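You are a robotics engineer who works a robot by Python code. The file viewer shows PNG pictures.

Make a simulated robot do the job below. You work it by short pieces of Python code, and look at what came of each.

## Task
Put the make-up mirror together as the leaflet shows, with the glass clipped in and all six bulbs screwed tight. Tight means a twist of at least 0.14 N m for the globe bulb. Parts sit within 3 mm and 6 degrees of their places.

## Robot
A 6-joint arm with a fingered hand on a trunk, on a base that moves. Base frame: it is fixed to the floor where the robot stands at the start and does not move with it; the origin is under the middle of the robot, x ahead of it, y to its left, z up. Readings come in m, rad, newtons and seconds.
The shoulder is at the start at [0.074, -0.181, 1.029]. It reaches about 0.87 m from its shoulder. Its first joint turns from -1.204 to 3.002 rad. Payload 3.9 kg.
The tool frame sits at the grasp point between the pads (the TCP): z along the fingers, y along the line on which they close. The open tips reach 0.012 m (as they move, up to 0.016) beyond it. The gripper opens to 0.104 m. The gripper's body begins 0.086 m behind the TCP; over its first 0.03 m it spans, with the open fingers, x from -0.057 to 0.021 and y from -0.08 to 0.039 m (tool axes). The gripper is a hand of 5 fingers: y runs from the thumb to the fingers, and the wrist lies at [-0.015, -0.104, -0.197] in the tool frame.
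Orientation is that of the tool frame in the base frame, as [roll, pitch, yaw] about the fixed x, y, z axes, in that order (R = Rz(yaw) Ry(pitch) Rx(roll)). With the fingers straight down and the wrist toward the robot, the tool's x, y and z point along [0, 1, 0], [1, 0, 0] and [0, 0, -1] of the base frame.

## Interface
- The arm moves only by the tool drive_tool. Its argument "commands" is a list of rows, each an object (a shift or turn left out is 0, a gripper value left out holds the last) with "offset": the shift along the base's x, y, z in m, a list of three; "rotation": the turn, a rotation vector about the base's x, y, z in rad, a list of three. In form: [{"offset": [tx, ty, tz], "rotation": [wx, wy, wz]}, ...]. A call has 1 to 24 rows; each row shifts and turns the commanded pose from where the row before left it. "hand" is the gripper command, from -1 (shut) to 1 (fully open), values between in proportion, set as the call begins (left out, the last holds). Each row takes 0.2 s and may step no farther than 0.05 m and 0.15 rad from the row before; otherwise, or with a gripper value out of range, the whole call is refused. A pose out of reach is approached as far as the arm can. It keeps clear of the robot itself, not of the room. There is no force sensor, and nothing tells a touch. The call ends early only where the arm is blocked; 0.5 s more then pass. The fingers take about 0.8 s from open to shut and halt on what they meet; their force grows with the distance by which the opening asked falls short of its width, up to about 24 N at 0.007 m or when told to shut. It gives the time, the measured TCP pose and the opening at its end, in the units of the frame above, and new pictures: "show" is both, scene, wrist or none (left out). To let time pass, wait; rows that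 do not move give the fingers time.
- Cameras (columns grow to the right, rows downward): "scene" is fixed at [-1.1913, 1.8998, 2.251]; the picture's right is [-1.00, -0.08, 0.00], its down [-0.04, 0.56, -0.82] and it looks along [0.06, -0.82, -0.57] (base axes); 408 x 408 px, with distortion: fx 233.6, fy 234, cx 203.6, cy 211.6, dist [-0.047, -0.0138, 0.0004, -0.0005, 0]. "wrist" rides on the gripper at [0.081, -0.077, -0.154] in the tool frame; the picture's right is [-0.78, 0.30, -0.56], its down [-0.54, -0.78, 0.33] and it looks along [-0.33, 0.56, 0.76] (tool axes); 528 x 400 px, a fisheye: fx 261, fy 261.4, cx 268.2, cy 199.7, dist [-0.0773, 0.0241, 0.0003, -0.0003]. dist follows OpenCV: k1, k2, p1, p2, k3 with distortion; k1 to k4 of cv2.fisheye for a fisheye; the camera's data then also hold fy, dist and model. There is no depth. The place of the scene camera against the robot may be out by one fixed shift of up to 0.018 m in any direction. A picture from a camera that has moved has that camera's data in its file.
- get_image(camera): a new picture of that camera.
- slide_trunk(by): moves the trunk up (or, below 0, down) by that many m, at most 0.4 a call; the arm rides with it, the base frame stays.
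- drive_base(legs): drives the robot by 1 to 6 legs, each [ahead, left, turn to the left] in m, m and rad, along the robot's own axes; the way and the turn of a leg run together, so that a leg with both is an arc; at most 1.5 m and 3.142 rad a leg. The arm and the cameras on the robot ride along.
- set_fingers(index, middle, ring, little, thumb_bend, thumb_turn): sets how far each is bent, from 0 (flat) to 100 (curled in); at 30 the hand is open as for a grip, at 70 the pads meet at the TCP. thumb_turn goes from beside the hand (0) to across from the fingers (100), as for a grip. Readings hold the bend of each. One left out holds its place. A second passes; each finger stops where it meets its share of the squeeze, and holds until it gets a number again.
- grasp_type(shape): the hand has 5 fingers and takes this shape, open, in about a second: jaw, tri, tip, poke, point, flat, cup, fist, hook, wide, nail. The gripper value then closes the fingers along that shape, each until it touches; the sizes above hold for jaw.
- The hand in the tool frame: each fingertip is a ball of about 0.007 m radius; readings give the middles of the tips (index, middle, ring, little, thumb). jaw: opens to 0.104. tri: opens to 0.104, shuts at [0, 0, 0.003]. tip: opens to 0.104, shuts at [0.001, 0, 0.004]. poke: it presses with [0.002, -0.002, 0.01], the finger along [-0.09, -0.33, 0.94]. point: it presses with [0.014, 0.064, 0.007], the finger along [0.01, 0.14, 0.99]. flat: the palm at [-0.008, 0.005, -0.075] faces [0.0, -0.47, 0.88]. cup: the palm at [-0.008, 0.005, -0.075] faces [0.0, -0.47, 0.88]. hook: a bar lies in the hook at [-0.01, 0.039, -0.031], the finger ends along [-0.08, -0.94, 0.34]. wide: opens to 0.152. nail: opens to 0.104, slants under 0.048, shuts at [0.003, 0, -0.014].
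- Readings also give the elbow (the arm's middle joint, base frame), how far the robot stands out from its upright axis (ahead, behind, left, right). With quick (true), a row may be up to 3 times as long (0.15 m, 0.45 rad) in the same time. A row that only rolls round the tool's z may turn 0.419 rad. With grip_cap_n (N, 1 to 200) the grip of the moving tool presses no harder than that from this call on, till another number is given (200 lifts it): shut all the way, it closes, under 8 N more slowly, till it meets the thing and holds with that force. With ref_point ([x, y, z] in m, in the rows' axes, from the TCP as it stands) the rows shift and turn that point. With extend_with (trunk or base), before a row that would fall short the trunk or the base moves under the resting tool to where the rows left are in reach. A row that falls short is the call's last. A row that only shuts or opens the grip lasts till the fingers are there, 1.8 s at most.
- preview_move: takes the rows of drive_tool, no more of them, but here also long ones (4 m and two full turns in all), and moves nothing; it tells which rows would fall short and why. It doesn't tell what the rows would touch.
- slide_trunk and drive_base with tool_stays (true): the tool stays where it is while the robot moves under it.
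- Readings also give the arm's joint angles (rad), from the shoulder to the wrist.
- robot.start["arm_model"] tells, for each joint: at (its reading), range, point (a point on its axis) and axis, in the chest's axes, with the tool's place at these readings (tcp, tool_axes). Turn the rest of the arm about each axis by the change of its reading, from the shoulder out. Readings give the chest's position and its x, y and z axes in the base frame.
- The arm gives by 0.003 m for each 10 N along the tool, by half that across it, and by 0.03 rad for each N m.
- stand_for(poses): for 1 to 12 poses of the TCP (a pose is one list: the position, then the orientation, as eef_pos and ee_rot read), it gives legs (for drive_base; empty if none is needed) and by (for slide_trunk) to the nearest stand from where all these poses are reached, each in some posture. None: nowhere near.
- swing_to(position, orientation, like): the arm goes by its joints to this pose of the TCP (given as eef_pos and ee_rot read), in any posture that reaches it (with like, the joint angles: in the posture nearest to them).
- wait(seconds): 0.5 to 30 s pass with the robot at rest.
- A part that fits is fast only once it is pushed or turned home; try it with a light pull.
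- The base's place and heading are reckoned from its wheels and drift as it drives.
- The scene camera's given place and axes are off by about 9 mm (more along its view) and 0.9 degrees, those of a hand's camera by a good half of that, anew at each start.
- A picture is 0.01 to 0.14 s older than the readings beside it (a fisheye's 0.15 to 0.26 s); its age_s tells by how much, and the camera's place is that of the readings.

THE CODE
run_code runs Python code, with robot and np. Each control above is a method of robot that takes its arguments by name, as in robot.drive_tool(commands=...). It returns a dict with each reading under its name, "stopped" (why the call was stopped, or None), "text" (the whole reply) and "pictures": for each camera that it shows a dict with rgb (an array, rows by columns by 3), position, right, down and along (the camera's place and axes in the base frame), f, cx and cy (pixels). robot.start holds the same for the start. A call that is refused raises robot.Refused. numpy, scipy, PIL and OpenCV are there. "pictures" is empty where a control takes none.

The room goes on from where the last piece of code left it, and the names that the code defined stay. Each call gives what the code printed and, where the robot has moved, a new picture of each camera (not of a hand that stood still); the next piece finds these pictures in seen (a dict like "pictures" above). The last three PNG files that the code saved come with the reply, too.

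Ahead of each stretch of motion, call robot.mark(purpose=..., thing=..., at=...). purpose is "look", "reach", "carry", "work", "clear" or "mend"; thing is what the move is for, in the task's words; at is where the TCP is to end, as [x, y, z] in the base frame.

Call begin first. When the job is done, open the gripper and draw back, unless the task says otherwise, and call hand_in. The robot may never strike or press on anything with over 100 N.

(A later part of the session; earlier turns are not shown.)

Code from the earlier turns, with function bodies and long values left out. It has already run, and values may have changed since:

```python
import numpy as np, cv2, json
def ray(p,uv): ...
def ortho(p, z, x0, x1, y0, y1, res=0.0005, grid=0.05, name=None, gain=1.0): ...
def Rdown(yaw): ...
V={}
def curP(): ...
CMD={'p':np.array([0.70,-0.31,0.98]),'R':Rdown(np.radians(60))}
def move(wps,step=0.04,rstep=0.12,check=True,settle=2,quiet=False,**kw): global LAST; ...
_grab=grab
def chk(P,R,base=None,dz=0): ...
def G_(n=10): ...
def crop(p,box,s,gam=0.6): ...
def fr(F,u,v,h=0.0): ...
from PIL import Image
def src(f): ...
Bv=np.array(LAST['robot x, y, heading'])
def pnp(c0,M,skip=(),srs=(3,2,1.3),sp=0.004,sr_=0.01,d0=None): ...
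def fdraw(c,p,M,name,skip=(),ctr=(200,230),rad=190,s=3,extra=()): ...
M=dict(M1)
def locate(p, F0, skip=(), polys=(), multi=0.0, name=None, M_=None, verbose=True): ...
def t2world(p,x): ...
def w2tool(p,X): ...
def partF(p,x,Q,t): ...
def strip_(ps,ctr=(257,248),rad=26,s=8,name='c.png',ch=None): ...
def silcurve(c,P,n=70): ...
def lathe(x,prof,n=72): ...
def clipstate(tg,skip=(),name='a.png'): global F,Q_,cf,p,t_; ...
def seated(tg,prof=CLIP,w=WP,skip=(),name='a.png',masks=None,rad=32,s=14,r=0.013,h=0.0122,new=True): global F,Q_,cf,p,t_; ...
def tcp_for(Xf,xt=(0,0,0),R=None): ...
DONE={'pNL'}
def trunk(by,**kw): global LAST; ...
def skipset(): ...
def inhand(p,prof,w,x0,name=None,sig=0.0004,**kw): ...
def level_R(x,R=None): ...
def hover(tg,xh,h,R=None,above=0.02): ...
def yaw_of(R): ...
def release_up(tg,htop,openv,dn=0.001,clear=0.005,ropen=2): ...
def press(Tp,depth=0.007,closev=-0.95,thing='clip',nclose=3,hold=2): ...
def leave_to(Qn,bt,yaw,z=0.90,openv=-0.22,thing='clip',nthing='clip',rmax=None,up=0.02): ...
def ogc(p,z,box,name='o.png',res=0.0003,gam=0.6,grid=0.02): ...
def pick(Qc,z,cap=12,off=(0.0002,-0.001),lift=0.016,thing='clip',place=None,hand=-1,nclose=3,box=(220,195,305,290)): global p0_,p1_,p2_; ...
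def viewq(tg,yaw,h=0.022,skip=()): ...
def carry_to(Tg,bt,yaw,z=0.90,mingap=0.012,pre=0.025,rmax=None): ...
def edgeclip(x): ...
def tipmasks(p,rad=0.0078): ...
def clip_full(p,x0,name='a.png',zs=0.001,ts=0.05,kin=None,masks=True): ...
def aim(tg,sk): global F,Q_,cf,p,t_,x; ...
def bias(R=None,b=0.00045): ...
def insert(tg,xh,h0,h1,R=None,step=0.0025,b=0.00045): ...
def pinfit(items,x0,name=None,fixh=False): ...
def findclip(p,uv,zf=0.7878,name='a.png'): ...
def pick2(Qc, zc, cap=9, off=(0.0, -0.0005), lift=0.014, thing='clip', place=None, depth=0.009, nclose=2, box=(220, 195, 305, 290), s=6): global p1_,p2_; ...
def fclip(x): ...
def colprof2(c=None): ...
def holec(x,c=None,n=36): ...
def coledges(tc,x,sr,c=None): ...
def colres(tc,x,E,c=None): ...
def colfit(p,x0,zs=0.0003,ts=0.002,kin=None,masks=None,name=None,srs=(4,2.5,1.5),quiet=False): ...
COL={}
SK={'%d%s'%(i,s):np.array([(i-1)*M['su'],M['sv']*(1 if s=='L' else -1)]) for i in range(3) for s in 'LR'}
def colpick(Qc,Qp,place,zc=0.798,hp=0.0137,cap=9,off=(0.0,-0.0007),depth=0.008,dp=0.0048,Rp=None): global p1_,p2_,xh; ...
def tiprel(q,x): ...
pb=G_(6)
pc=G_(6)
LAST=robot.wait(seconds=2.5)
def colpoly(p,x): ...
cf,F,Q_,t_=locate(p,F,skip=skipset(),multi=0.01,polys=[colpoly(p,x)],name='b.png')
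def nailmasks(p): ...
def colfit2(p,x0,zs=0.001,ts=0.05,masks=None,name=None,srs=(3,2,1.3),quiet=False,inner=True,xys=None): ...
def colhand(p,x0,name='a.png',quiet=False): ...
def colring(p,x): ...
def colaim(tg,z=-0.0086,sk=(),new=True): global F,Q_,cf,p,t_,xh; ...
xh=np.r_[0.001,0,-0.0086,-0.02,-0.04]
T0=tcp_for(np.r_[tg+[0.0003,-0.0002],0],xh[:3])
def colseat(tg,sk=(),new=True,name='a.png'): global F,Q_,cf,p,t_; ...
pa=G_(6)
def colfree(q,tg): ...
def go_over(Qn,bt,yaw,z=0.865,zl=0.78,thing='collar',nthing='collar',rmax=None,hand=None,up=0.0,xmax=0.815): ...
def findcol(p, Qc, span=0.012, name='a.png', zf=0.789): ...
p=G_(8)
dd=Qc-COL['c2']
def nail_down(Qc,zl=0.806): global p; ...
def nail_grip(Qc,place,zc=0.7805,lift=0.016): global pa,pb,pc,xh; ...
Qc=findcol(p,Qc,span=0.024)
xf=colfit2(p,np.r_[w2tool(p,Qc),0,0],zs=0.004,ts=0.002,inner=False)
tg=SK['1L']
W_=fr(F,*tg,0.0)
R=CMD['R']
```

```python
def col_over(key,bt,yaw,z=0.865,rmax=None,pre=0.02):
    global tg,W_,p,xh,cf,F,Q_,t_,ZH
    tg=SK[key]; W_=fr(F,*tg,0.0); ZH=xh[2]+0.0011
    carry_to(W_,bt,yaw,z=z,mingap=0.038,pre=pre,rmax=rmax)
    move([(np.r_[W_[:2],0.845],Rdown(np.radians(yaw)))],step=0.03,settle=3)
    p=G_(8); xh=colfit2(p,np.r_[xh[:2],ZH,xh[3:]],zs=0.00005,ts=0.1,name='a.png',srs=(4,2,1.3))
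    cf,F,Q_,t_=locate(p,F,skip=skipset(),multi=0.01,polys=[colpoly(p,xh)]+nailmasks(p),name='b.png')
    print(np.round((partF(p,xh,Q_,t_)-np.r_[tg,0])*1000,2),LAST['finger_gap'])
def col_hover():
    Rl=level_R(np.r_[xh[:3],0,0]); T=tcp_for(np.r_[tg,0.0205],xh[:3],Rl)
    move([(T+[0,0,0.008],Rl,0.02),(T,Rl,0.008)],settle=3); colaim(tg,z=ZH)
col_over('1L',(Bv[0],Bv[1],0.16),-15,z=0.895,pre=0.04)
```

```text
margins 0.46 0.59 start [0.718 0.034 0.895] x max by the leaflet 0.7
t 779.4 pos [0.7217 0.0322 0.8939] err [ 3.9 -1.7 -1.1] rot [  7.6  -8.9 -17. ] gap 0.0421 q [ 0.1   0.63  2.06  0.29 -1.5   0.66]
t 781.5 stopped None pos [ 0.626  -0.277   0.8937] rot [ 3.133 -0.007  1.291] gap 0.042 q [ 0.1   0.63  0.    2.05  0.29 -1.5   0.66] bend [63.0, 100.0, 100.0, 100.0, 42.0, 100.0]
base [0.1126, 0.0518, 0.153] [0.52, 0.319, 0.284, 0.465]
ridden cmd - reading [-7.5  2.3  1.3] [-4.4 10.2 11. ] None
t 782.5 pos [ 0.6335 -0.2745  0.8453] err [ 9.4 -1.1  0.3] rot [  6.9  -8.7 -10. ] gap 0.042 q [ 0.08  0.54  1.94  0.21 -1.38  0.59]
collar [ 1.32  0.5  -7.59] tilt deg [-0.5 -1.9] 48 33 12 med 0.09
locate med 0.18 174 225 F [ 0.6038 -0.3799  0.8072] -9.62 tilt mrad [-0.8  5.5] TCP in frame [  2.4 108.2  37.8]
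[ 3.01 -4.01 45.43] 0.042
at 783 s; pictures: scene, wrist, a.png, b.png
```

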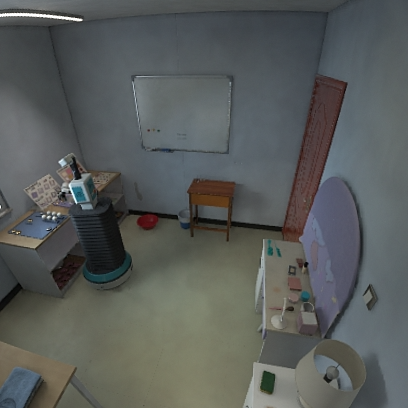

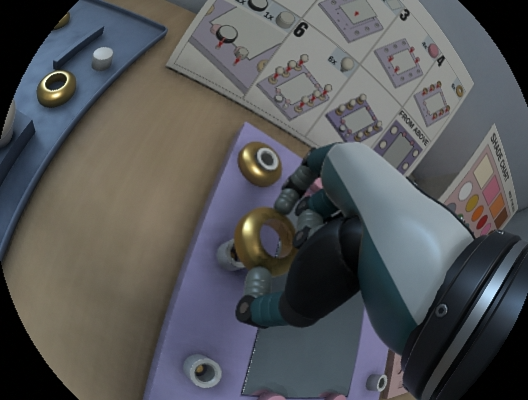

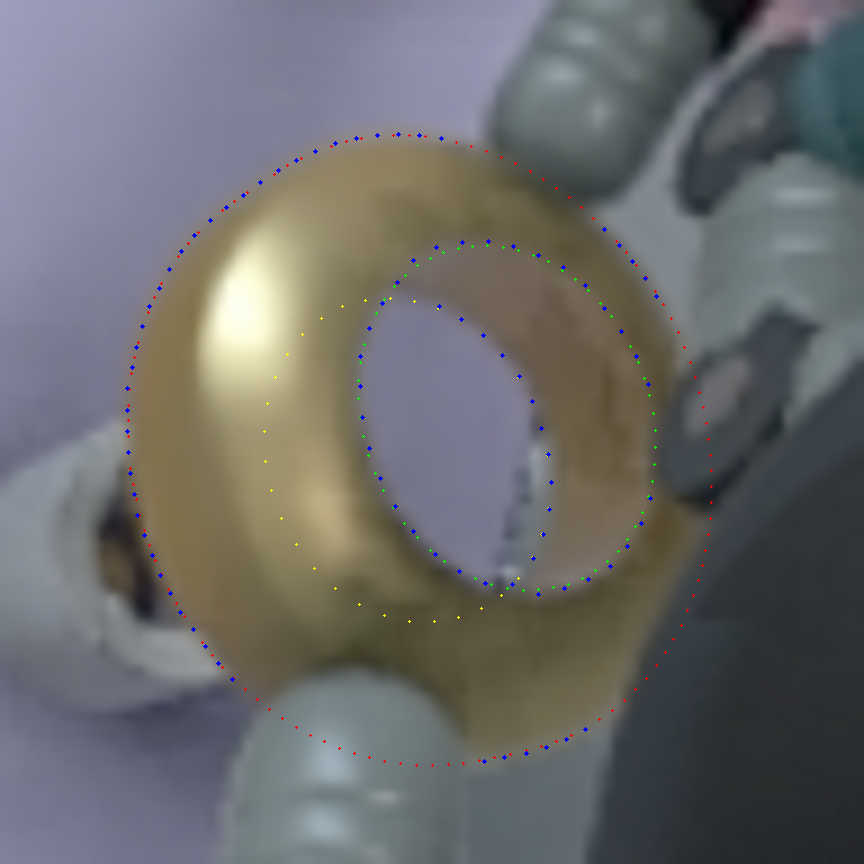

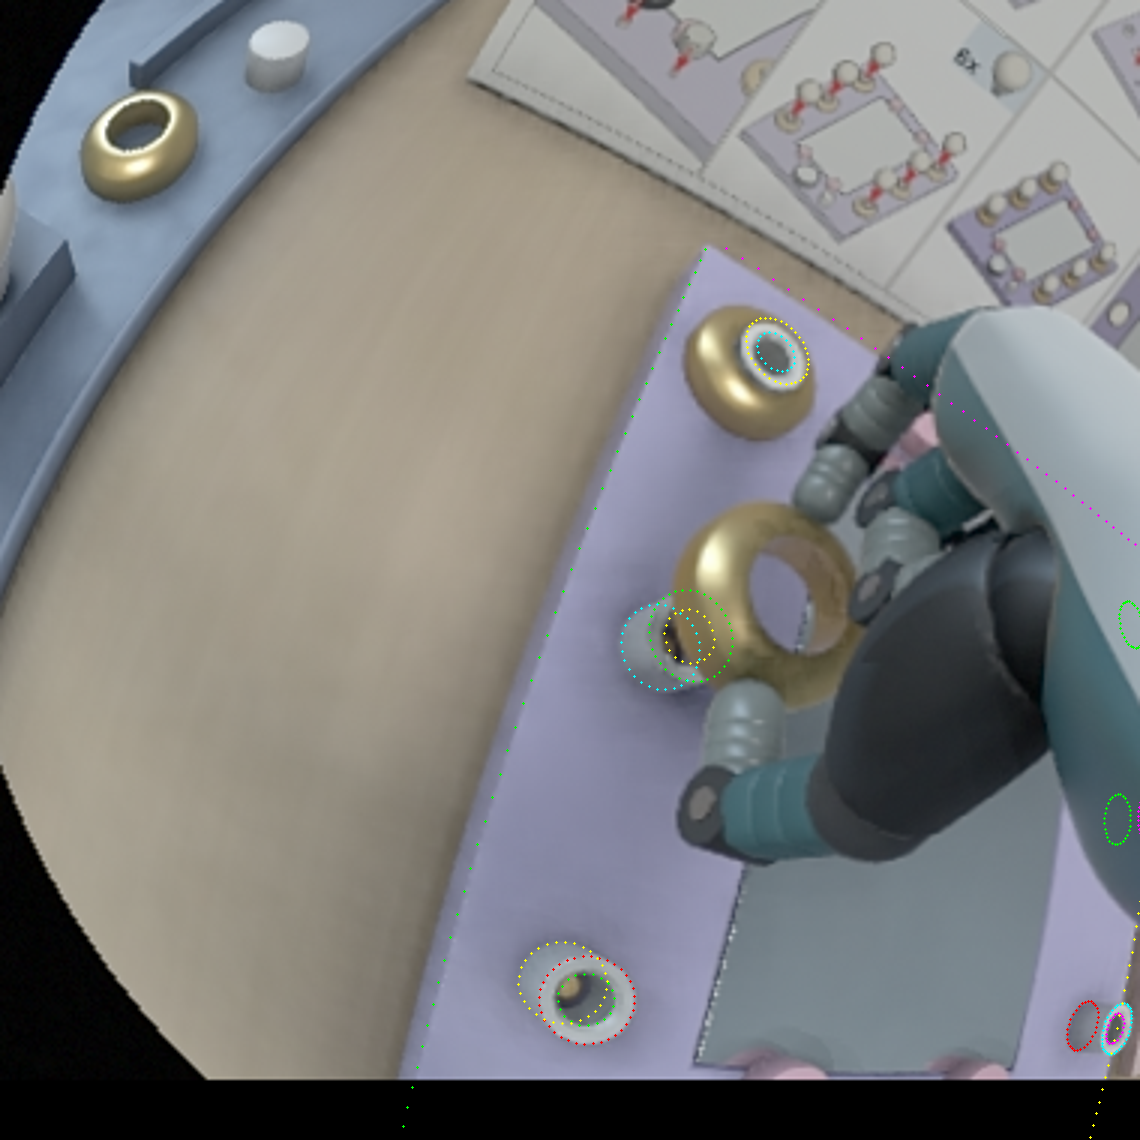

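```python
def col_insert(key):
    global T0,p
    off=(partF(p,xh,Q_,t_)-np.r_[tg,0]); T0=tcp_for(np.r_[tg,0],xh[:3])
    assert np.linalg.norm(off[:2])<0.004 and off[2]>0.0182
    w=[(T0+[0,0,0.0198],None)]*(2 if np.linalg.norm(off[:2])>0.0006 else 1)
    move(w+[(T0+[0,0,0.0145],None,0.002),(T0+[0,0,0.010],None,0.003)],settle=2)
    colaim(tg,z=ZH,sk=('s'+key,)); return partF(p,xh,Q_,t_)-np.r_[tg,0]
def col_release(key):
    T1=tcp_for(np.r_[tg,0],xh[:3]); T1[:2]=0.5*(T1[:2]+T0[:2])
    move([(T1+[0,0,0.0008],None,0.004)],settle=1,quiet=True)
    robot.mark(purpose='clear',thing='collar',at=list(T1+[0,0,0.03]))
    move([],check=False,settle=2,hand=-0.085,grip_cap_n=200,quiet=True)
    move([(T1+[0,0,0.008],None,0.008),(T1+[0,0,0.028],None,0.02)],settle=2)
    DONE.add('c'+key); colseat(tg)
col_hover()
o=col_insert('1L')
if abs(o[2]-0.010)<0.0025 and np.linalg.norm(o[:2])<0.002 and colfit2.med<0.15: col_release('1L')
```

```text
t 783.6 pos [ 0.6294 -0.2705  0.8195] err [ 7.5 -1.4 -0.6] rot [ 5.1 -8.  -9. ] gap 0.042 q [ 0.06  0.48  1.89  0.15 -1.32  0.56]
collar [ 1.3   0.51 -7.59] tilt deg [-1.1 -1.9] 47 27 12 med 0.08
locate med 0.17 152 174 F [ 0.6041 -0.3813  0.8062] -9.52 tilt mrad [7.2 5. ] TCP in frame [ -1.1 113.5  13.8]
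collar - socket [-0.54  1.25 21.43] 0.042
t 785.5 pos [ 0.6303 -0.272   0.8076] err [ 8.2 -1.5 -1. ] rot [ 5.1 -8.  -9. ] gap 0.042 q [ 0.06  0.47  1.86  0.14 -1.28  0.56]
collar [ 1.64  0.35 -7.58] tilt deg [-0.4 -0.6] 48 27 0 med 0.08
locate med 0.16 148 170 F [ 0.6037 -0.3803  0.8062] -9.57 tilt mrad [7.6 5.8] TCP in frame [ -0.1 111.3   2.4]
collar - socket [ 0.3  -0.61 10.03] 0.042
t 789.3 pos [ 0.6289 -0.2713  0.8248] err [ 7.  -1.1 -1.8] rot [ 5.1 -8.  -9. ] gap 0.0471 q [ 0.06  0.49  1.91  0.16 -1.33  0.57]
locate med 0.16 178 197 F [ 0.6043 -0.3809  0.8073] -9.54 tilt mrad [8.2 5.8] TCP in frame [ -1.1 112.   19.3]
if down [ 0.38 -0.74  0.05] 0.3 if centred [-0.13 -0.06  2.03] 0.18
at 789 s; pictures: scene, wrist, b.png, a.png
```

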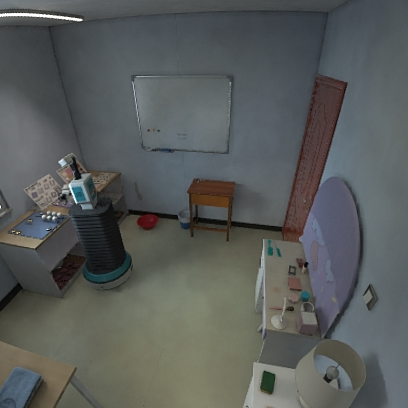

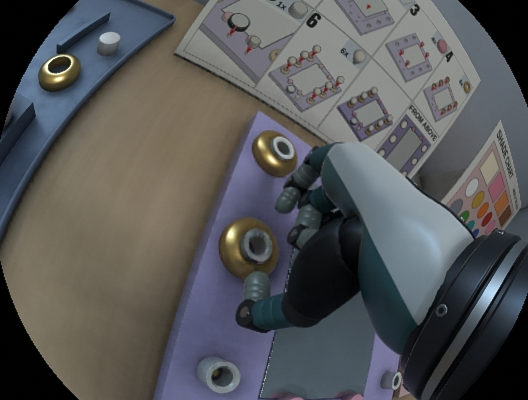

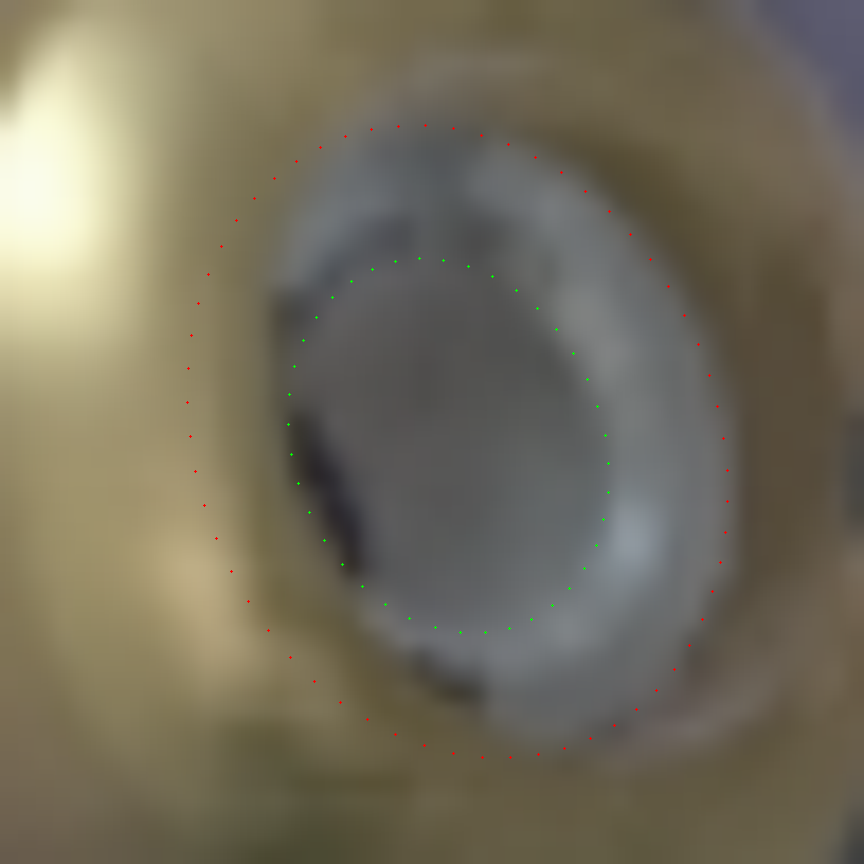

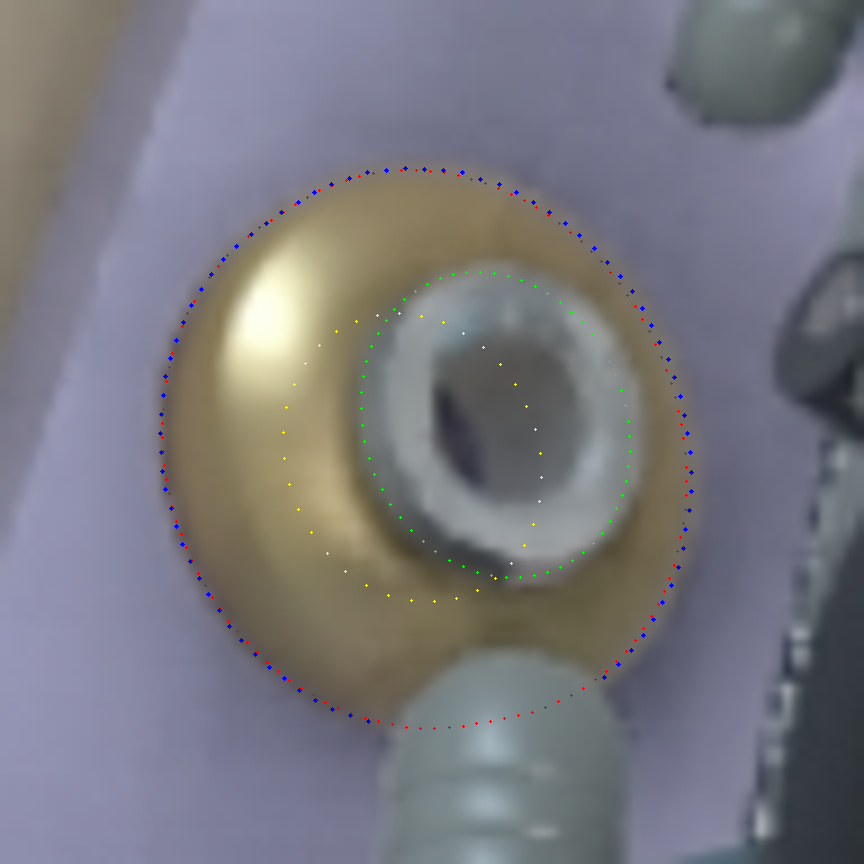

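```python
def col_look(Qn,zl=0.818,span=0.016):
    global p
    R=CMD['R']; T=np.r_[Qn[:2]-0.001*R[:2,0],zl]
    move([(T+[0,0,0.022],R,0.03),(T,R,0.015)],settle=3,quiet=True)
    p=G_(8); X=findcol(p,Qn,span=span); xf=colfit2(p,np.r_[w2tool(p,X),0,0],zs=0.004,ts=0.002,inner=False); zf=t2world(p,xf)[2]
    print('free z',round(zf,4),'z err',round((curP()[2]-CMD['p'][2])*1000,1)); return X,zf
go_over(COL['c3'],(Bv[0],Bv[1],0.72),-5,up=0.005,rmax=0.69)
Qc,zf=col_look(COL['c3']); ogc(p,0.795,(0.66,0.98,-0.14,0.30),'o.png',res=0.0005)
```

```text
margins 0.54 0.61 start [ 0.692 -0.323  0.865] x max by the leaflet 0.784
t 793.2 stopped None pos [0.8099 0.0461 0.8631] rot [ 3.131 -0.009  1.471] gap 0.0471 q [ 0.39  0.44  0.    1.59 -0.02 -1.46  0.77] bend [61.0, 93.0, 95.0, 96.0, 39.0, 100.0]
base [0.1204, 0.0538, 0.718] [0.573, 0.316, 0.289, 0.517]
ridden cmd - reading [ 0.5 -0.5  1.9] [-7.9 11.4  8.6] None
collar [ 2.13  3.65 29.02] tilt deg [-0.1 -0.1] 79 34 0 med 0.07
score 1.0 [0.8545 0.0468 0.789 ]
collar [ 2.09  3.69 29.1 ] tilt deg [-0.1 -0.1] 79 34 0 med 0.07
free z 0.7889 z err -1.0
at 796 s; pictures: scene, wrist, a.png, o.png
```

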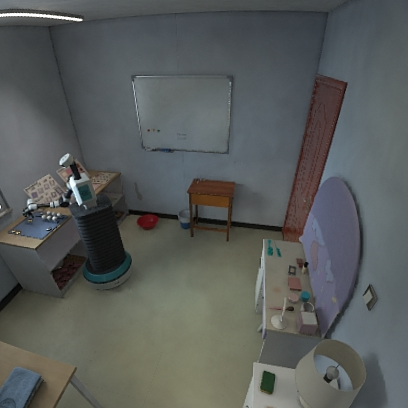

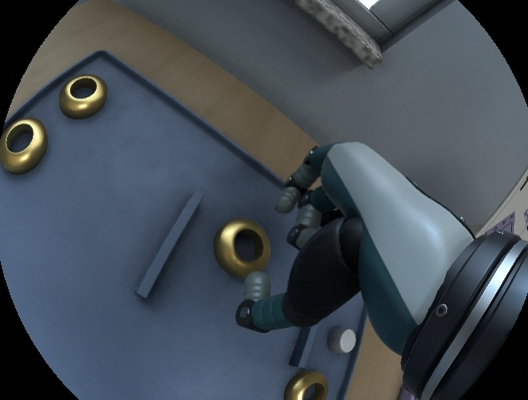

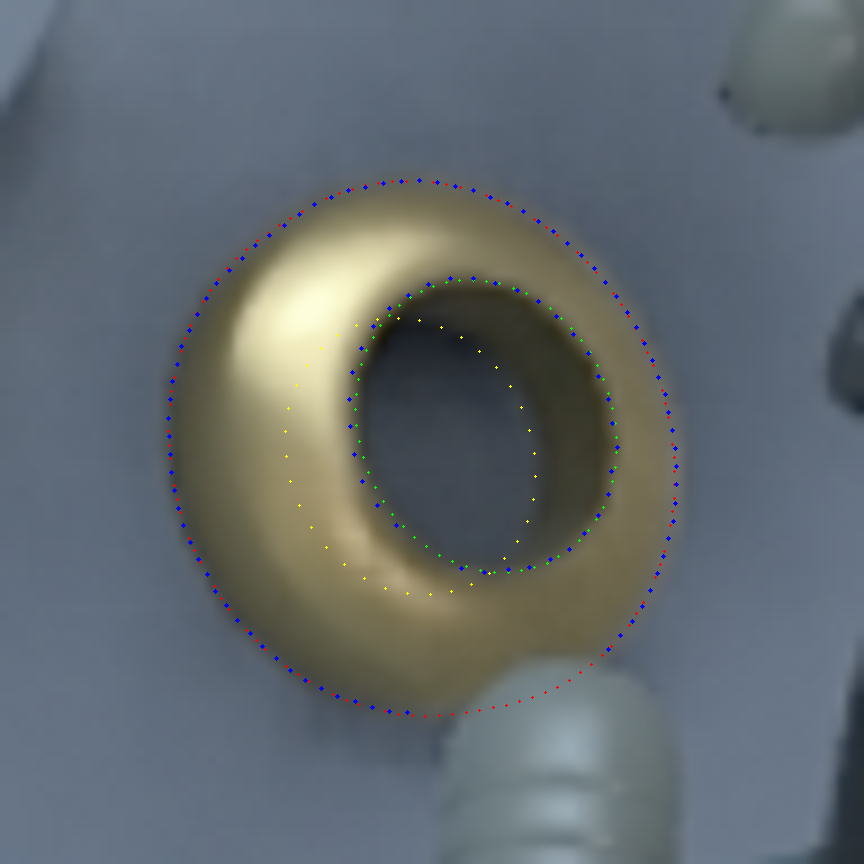

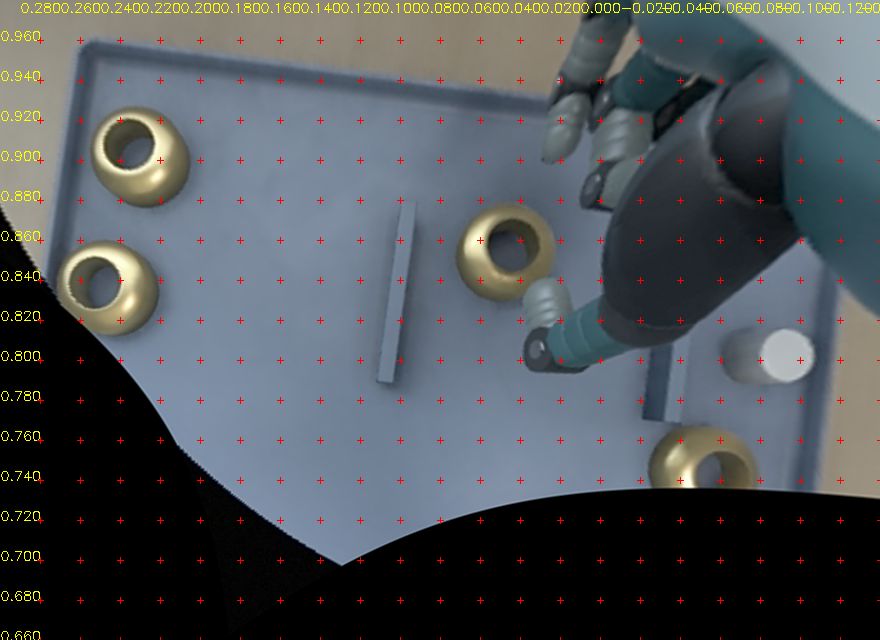

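```python
for k,g_ in (('c5',(0.838,0.246)),('c6',(0.904,0.229)),('c1',(0.745,-0.05))): COL[k]=findcol(p,g_,span=0.008,name=None)
tg=SK['2R']; W_=fr(F,*tg,0.0)
R=CMD['R']; move([(np.r_[Qc[:2]-0.001*R[:2,0],0.803],R,0.015)],settle=0,quiet=True)
nail_grip(Qc,W_-[0,0,0.008],zc=zf-0.0092)
for th in (-0.05,0.0,0.05,0.1,0.15,0.2):
    bt=(Bv[0],Bv[1],th); print(th,[ (y,float(chk(W_-[0,0,0.008],Rdown(np.radians(y)),bt)[0]),float(chk(np.r_[W_[:2],0.865],Rdown(np.radians(y)),bt)[0])) for y in (-20,-10,0)])
```

```text
collar [200.62 -32.61  29.56] tilt deg [ 0.1 -0. ] 65 31 0 med 0.2
score 1.0 [0.8365 0.2478 0.7884]
collar [190.39  35.31  29.82] tilt deg [ 0.1 -0.1] 90 36 0 med 0.28
score 1.0 [0.9032 0.2314 0.7882]
collar [-107.06  -98.01   28.92] tilt deg [ 0.  -0.1] 52 18 0 med 0.08
score 0.62 [ 0.7434 -0.0526  0.7891]
t 799.0 pos [0.8543 0.0462 0.7795] err [-0.2  0.4 -0.2] rot [  7.9 -11.4  -8.6] gap 0.0417 q [ 0.48  0.39  1.18 -0.08 -1.13  0.76]
t 799.9 pos [0.8538 0.0461 0.7954] err [-0.7  0.3 -0.3] rot [  7.9 -11.4  -8.6] gap 0.0417 q [ 0.48  0.4   1.22 -0.06 -1.17  0.75]
collar [ 1.73 -0.67 -8.14] tilt deg [-0.1 -2. ] 48 26 12 med 0.13
[[1.6, 27.7, -14.3], [2.0, -28.3, -16.2]]
-0.05 [(-20, 0.31, 0.52), (-10, 0.23, 0.47), (0, 0.05, 0.37)]
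0.0 [(-20, 0.39, 0.59), (-10, 0.33, 0.54), (0, 0.19, 0.45)]
0.05 [(-20, 0.46, 0.65), (-10, 0.41, 0.6), (0, 0.29, 0.52)]
0.1 [(-20, 0.53, 0.63), (-10, 0.47, 0.6), (0, 0.37, 0.58)]
0.15 [(-20, 0.58, 0.52), (-10, 0.54, 0.49), (0, 0.44, 0.48)]
0.2 [(-20, 0.55, 0.4), (-10, 0.52, 0.37), (0, 0.5, 0.37)]
at 800 s; pictures: scene, wrist, a.png, c.png
```

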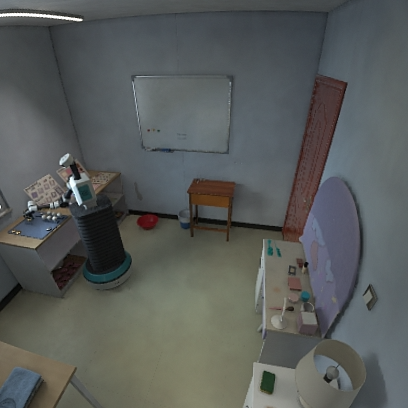

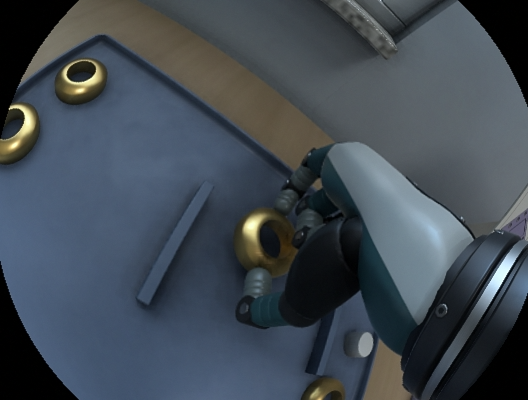

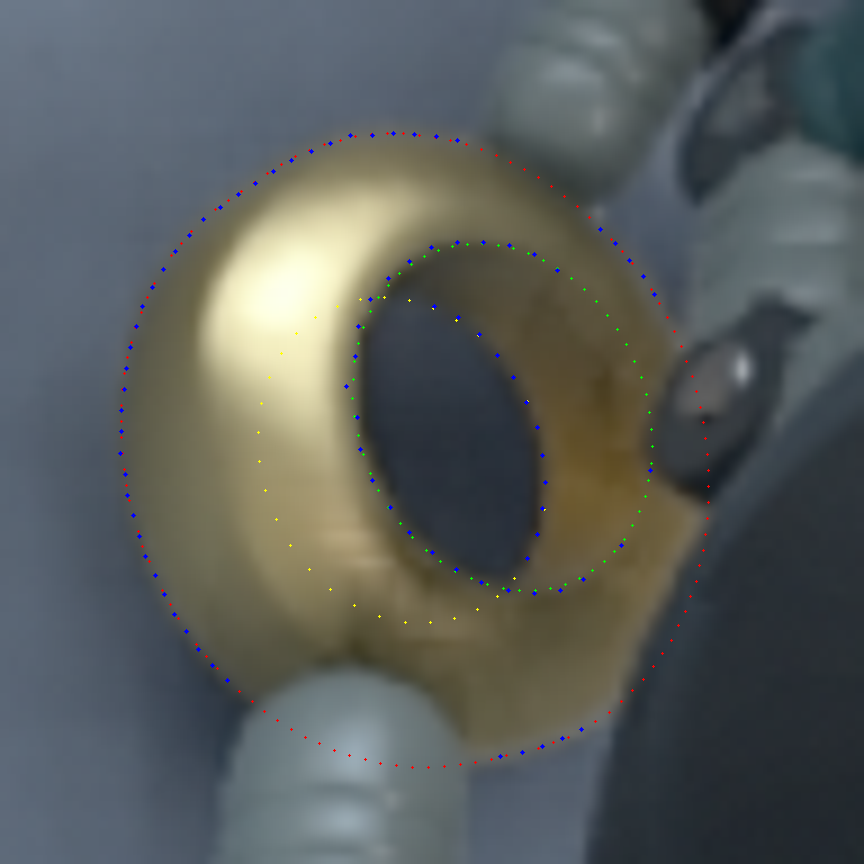

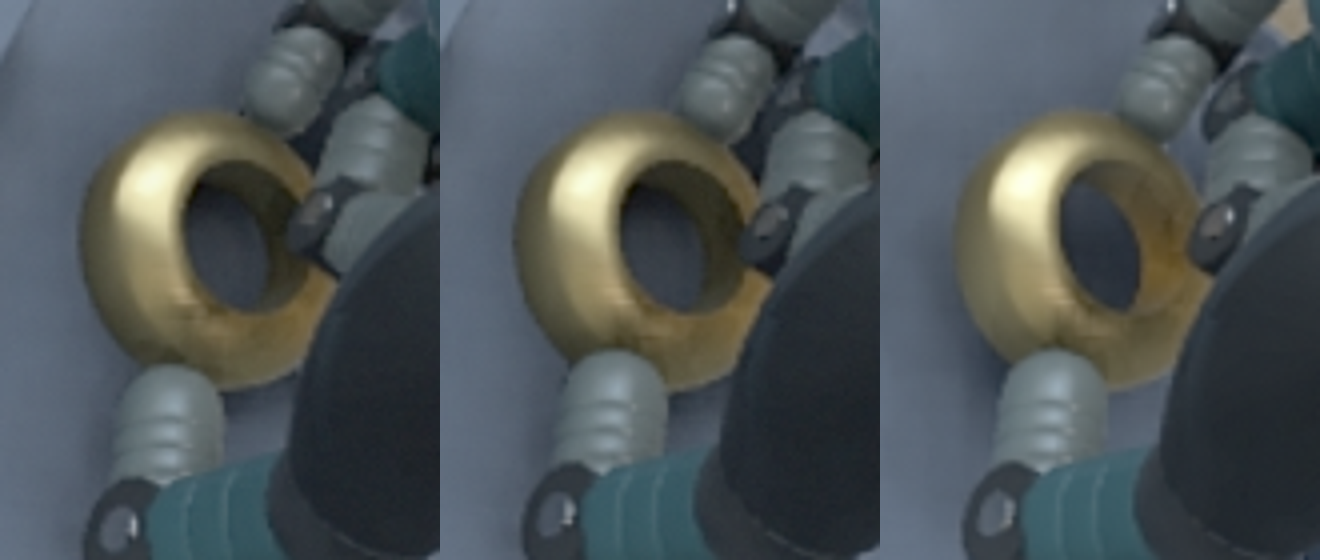

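```python
ks=[k for k in V if 'cp' in V[k] and V[k]['cp'][1]<-0.36 and V[k]['cp'][2]>0.84]
print([(k,np.round(V[k]['cp'],2).tolist()) for k in ks])
Image.fromarray(np.vstack([np.hstack([np.array(crop(V[k],(0,0,528,400),1,0.7).resize((792,600))) for k in kk]) for kk in ((ks[0],ks[1]),(256,313))])).save('c.png')
s=robot.get_image(camera='scene')['pictures']['scene']
Image.fromarray(s['rgb']).crop((0,150,130,260)).resize((1170,990),Image.BICUBIC).save('s.png')
```

```text
[(236, [0.67, -0.39, 1.11]), (237, [0.67, -0.39, 1.11]), (238, [0.7, -0.4, 1.05]), (239, [0.7, -0.4, 1.02]), (240, [0.72, -0.4, 1.01]), (241, [0.72, -0.41, 1.01]), (242, [0.72, -0.41, 1.03]), (243, [0.72, -0.4, 1.02]), (244, [0.7, -0.4, 1.02]), (245, [0.7, -0.4, 1.01]), (246, [0.72, -0.4, 1.01]), (247, [0.72, -0.4, 1.01]), (248, [0.73, -0.4, 1.01]), (249, [0.67, -0.4, 1.0]), (250, [0.6, -0.4, 0.98]), (251, [0.59, -0.38, 0.96]), (252, [0.56, -0.38, 0.92]), (253, [0.55, -0.37, 0.91]), (256, [0.52, -0.38, 0.94]), (281, [0.51, -0.39, 0.9]), (311, [0.69, -0.41, 0.88]), (313, [0.71, -0.45, 0.85])]
at 800 s; pictures: c.png, s.png
```

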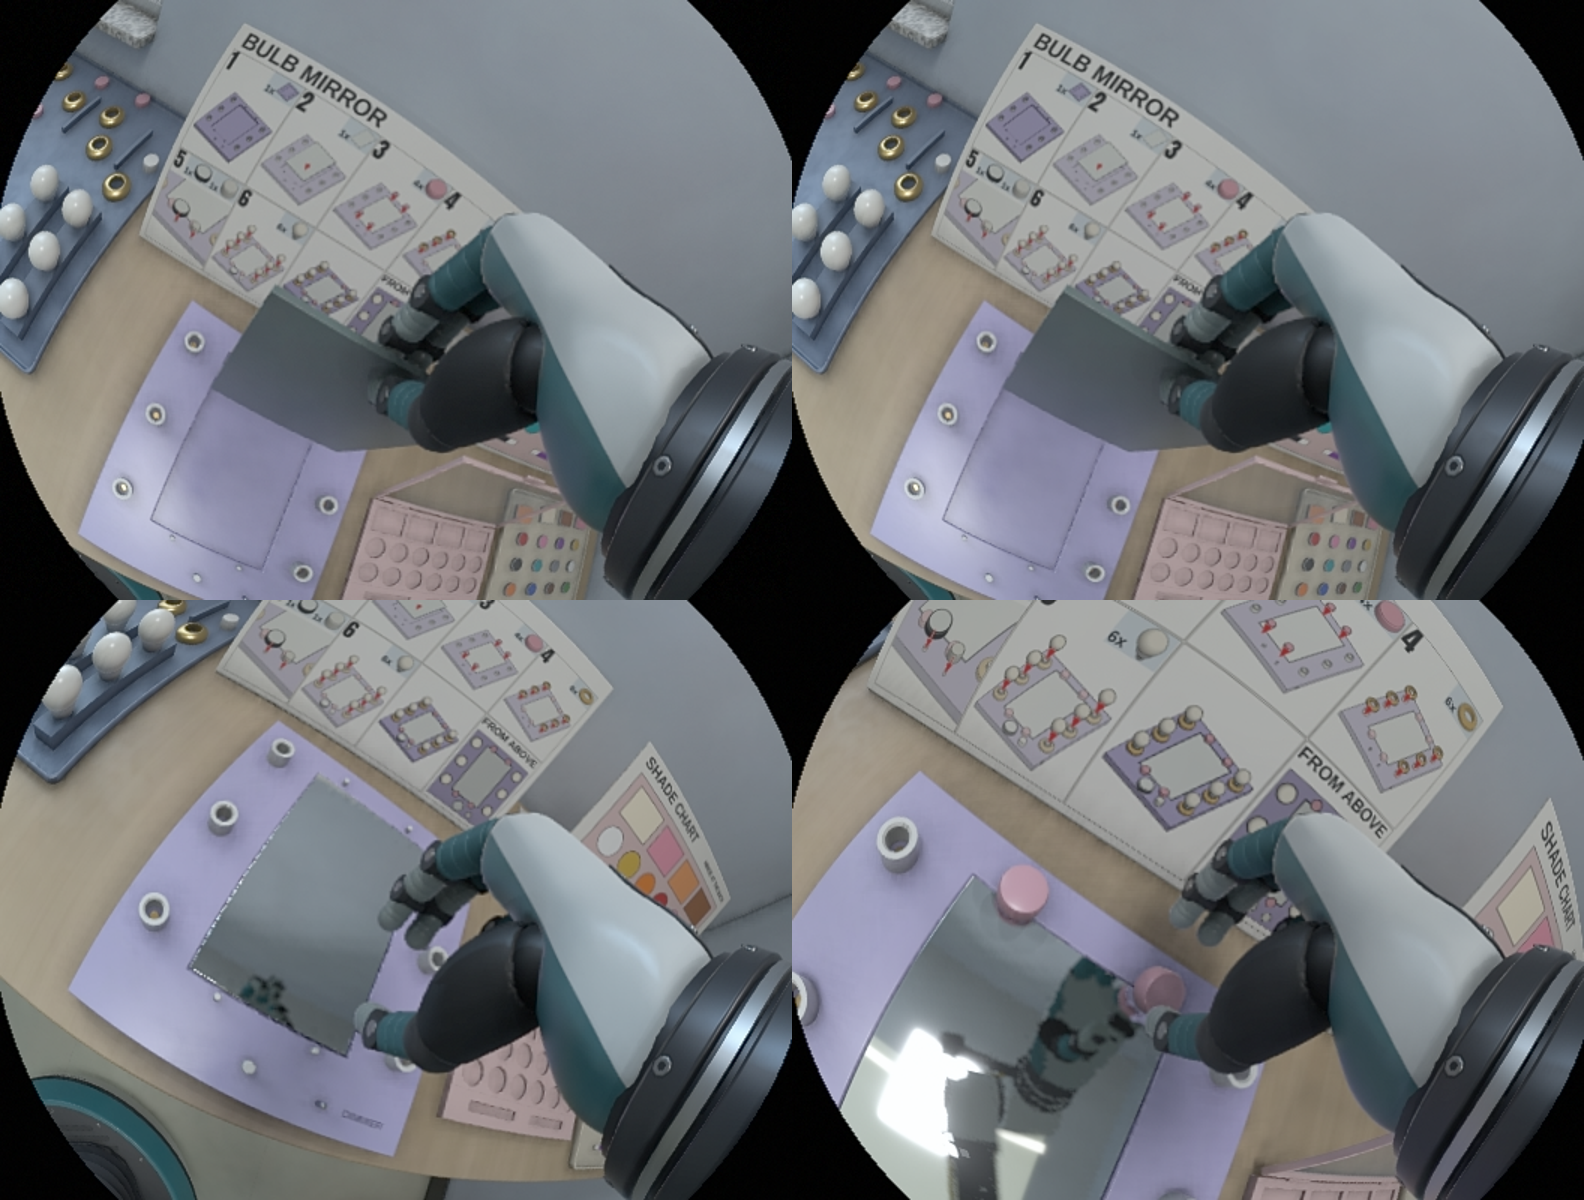

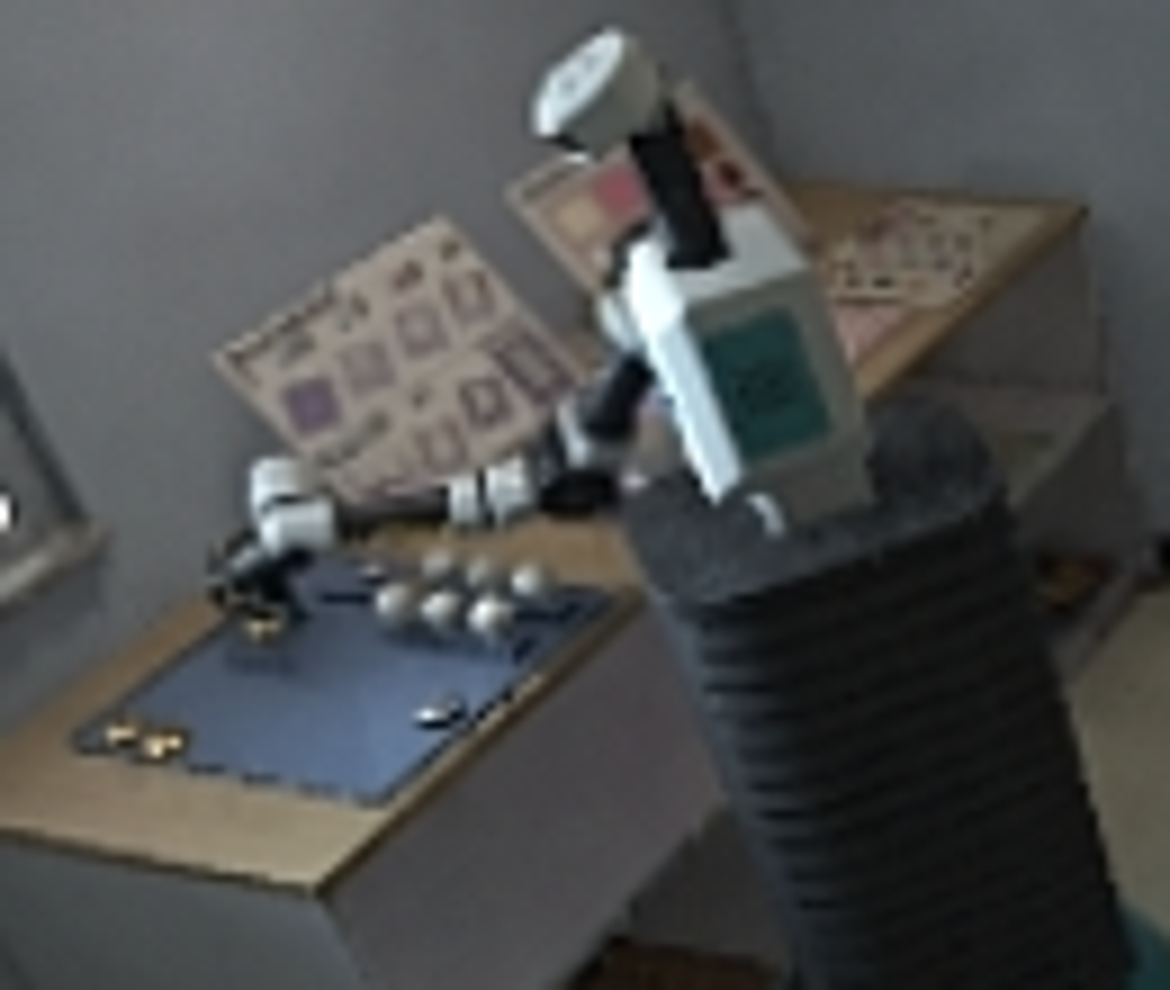

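```python
cams={}
for k in (236,250,256,313):
    q=V[k]; best_=None
    for F0 in (F,F+[0.0,0.015,0,0],F+[0.0,-0.015,0,0]):
        c_,Fo,Qq,tq=locate(q,F0,multi=0.01,verbose=False); r_=pnp.s.fun[:-6]; sc=np.sum(np.abs(r_)<0.9)
        if best_ is None or sc>best_[0]: best_=(sc,c_,Fo)
    cams[k]=best_[1]; print(k,best_[0],best_[2])
fdraw(cams[236],V[236],M,'a.png',())
c=dict(cams[236]); c['rgb']=((np.clip(V[236]['rgb']/255.,0,1)**0.7)*255).astype(np.float32); ortho(c,-0.008,-0.22,0.22,-0.42,0.0,res=0.0005,grid=0.05,name='o.png')
crop(V[236],(220,280,400,400),6,0.7).save('c.png')
```

```text
236 384 [ 0.6145 -0.3868  0.8056 -0.1791]
250 335 [ 0.6145 -0.3867  0.8044 -0.1729]
256 371 [ 0.6145 -0.3856  0.8052 -0.1767]
313 142 [ 0.6046 -0.3867  0.8068 -0.1714]
at 800 s; pictures: a.png, o.png, c.png
```

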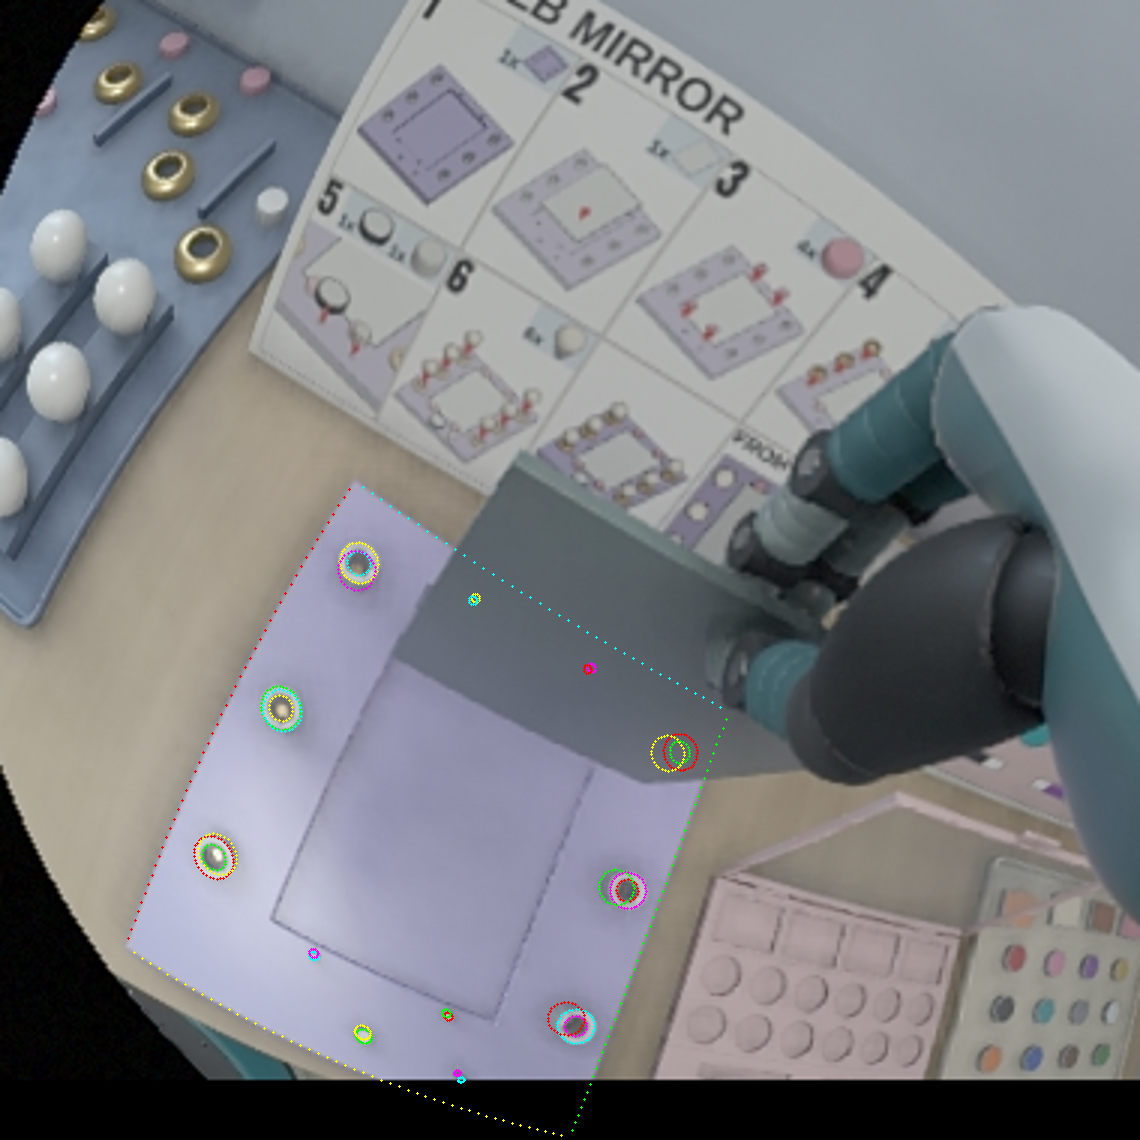

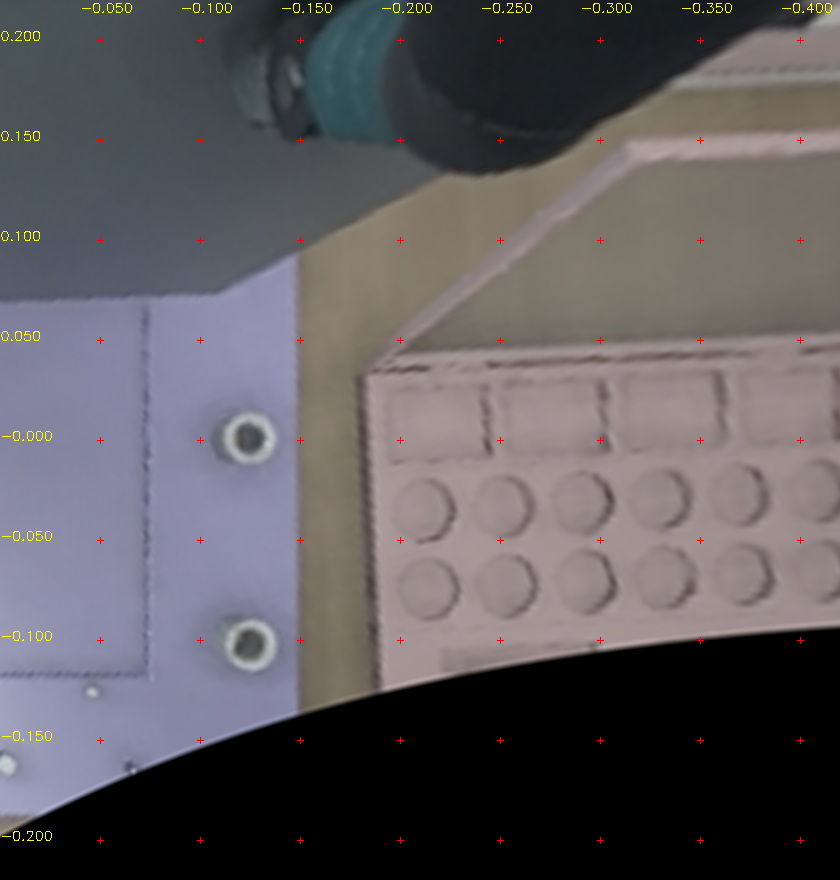

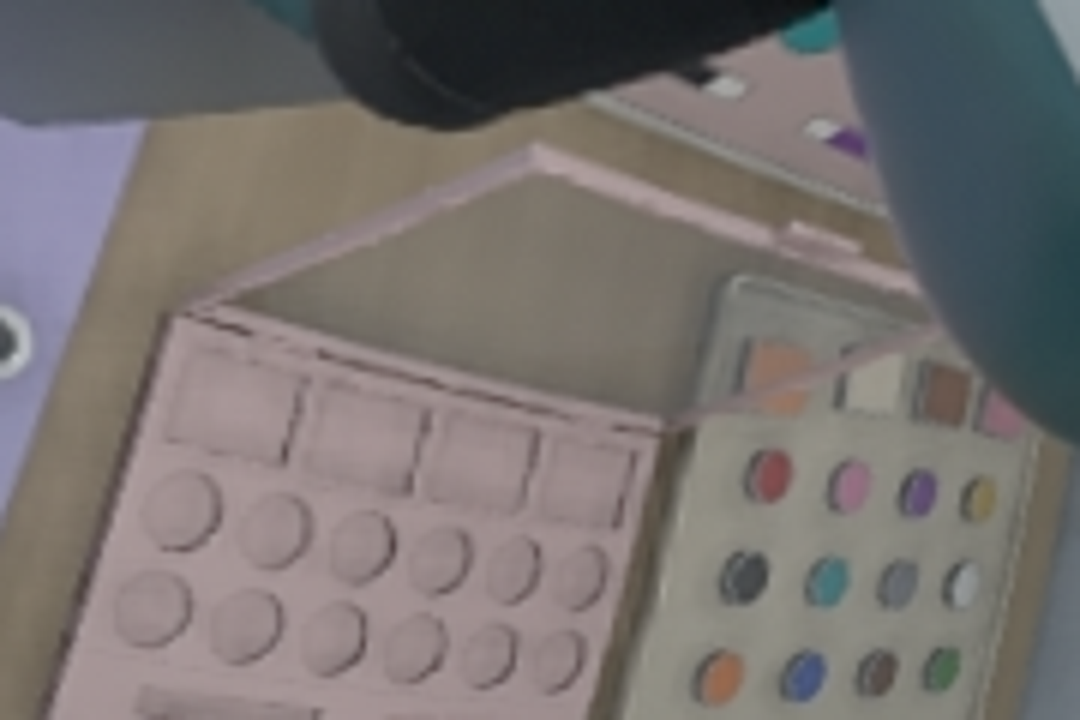

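```python
c=cams[236]; print(c['position'])
def onv(c,px_,v):
    d=ray(c,px_) if True else None
    d=np.array(d).ravel(); s=(v-c['position'][1])/d[1]; return c['position']+s*d
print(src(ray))
try:
    for v in (-0.175,-0.18,-0.185): print(v,onv(c,(220+537/6,280+150/6),v),onv(c,(220+180/6,280+315/6),v))
except Exception as e: print(e)
ims=[np.array(crop(V[k],(200,250,440,400),3,0.7)) for k in (238,243,249,313)]
Image.fromarray(np.vstack([np.hstack(ims[:2]),np.hstack(ims[2:])])).save('c.png')
```

```text
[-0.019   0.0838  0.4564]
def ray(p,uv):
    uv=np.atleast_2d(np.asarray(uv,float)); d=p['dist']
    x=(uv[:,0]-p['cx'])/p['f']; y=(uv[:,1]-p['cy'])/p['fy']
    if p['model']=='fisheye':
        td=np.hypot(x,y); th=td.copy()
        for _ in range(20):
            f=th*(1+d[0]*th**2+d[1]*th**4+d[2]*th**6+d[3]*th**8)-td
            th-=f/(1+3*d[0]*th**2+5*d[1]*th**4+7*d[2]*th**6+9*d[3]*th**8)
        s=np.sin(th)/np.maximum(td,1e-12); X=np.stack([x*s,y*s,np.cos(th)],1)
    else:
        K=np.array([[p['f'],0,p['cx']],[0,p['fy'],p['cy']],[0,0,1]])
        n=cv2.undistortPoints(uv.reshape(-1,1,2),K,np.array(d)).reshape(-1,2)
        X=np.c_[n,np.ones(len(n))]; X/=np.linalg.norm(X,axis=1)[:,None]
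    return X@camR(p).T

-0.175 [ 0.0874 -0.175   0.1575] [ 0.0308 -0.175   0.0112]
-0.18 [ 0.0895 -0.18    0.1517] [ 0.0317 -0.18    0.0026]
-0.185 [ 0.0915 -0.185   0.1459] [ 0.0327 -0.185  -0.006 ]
at 800 s; pictures: c.png
```

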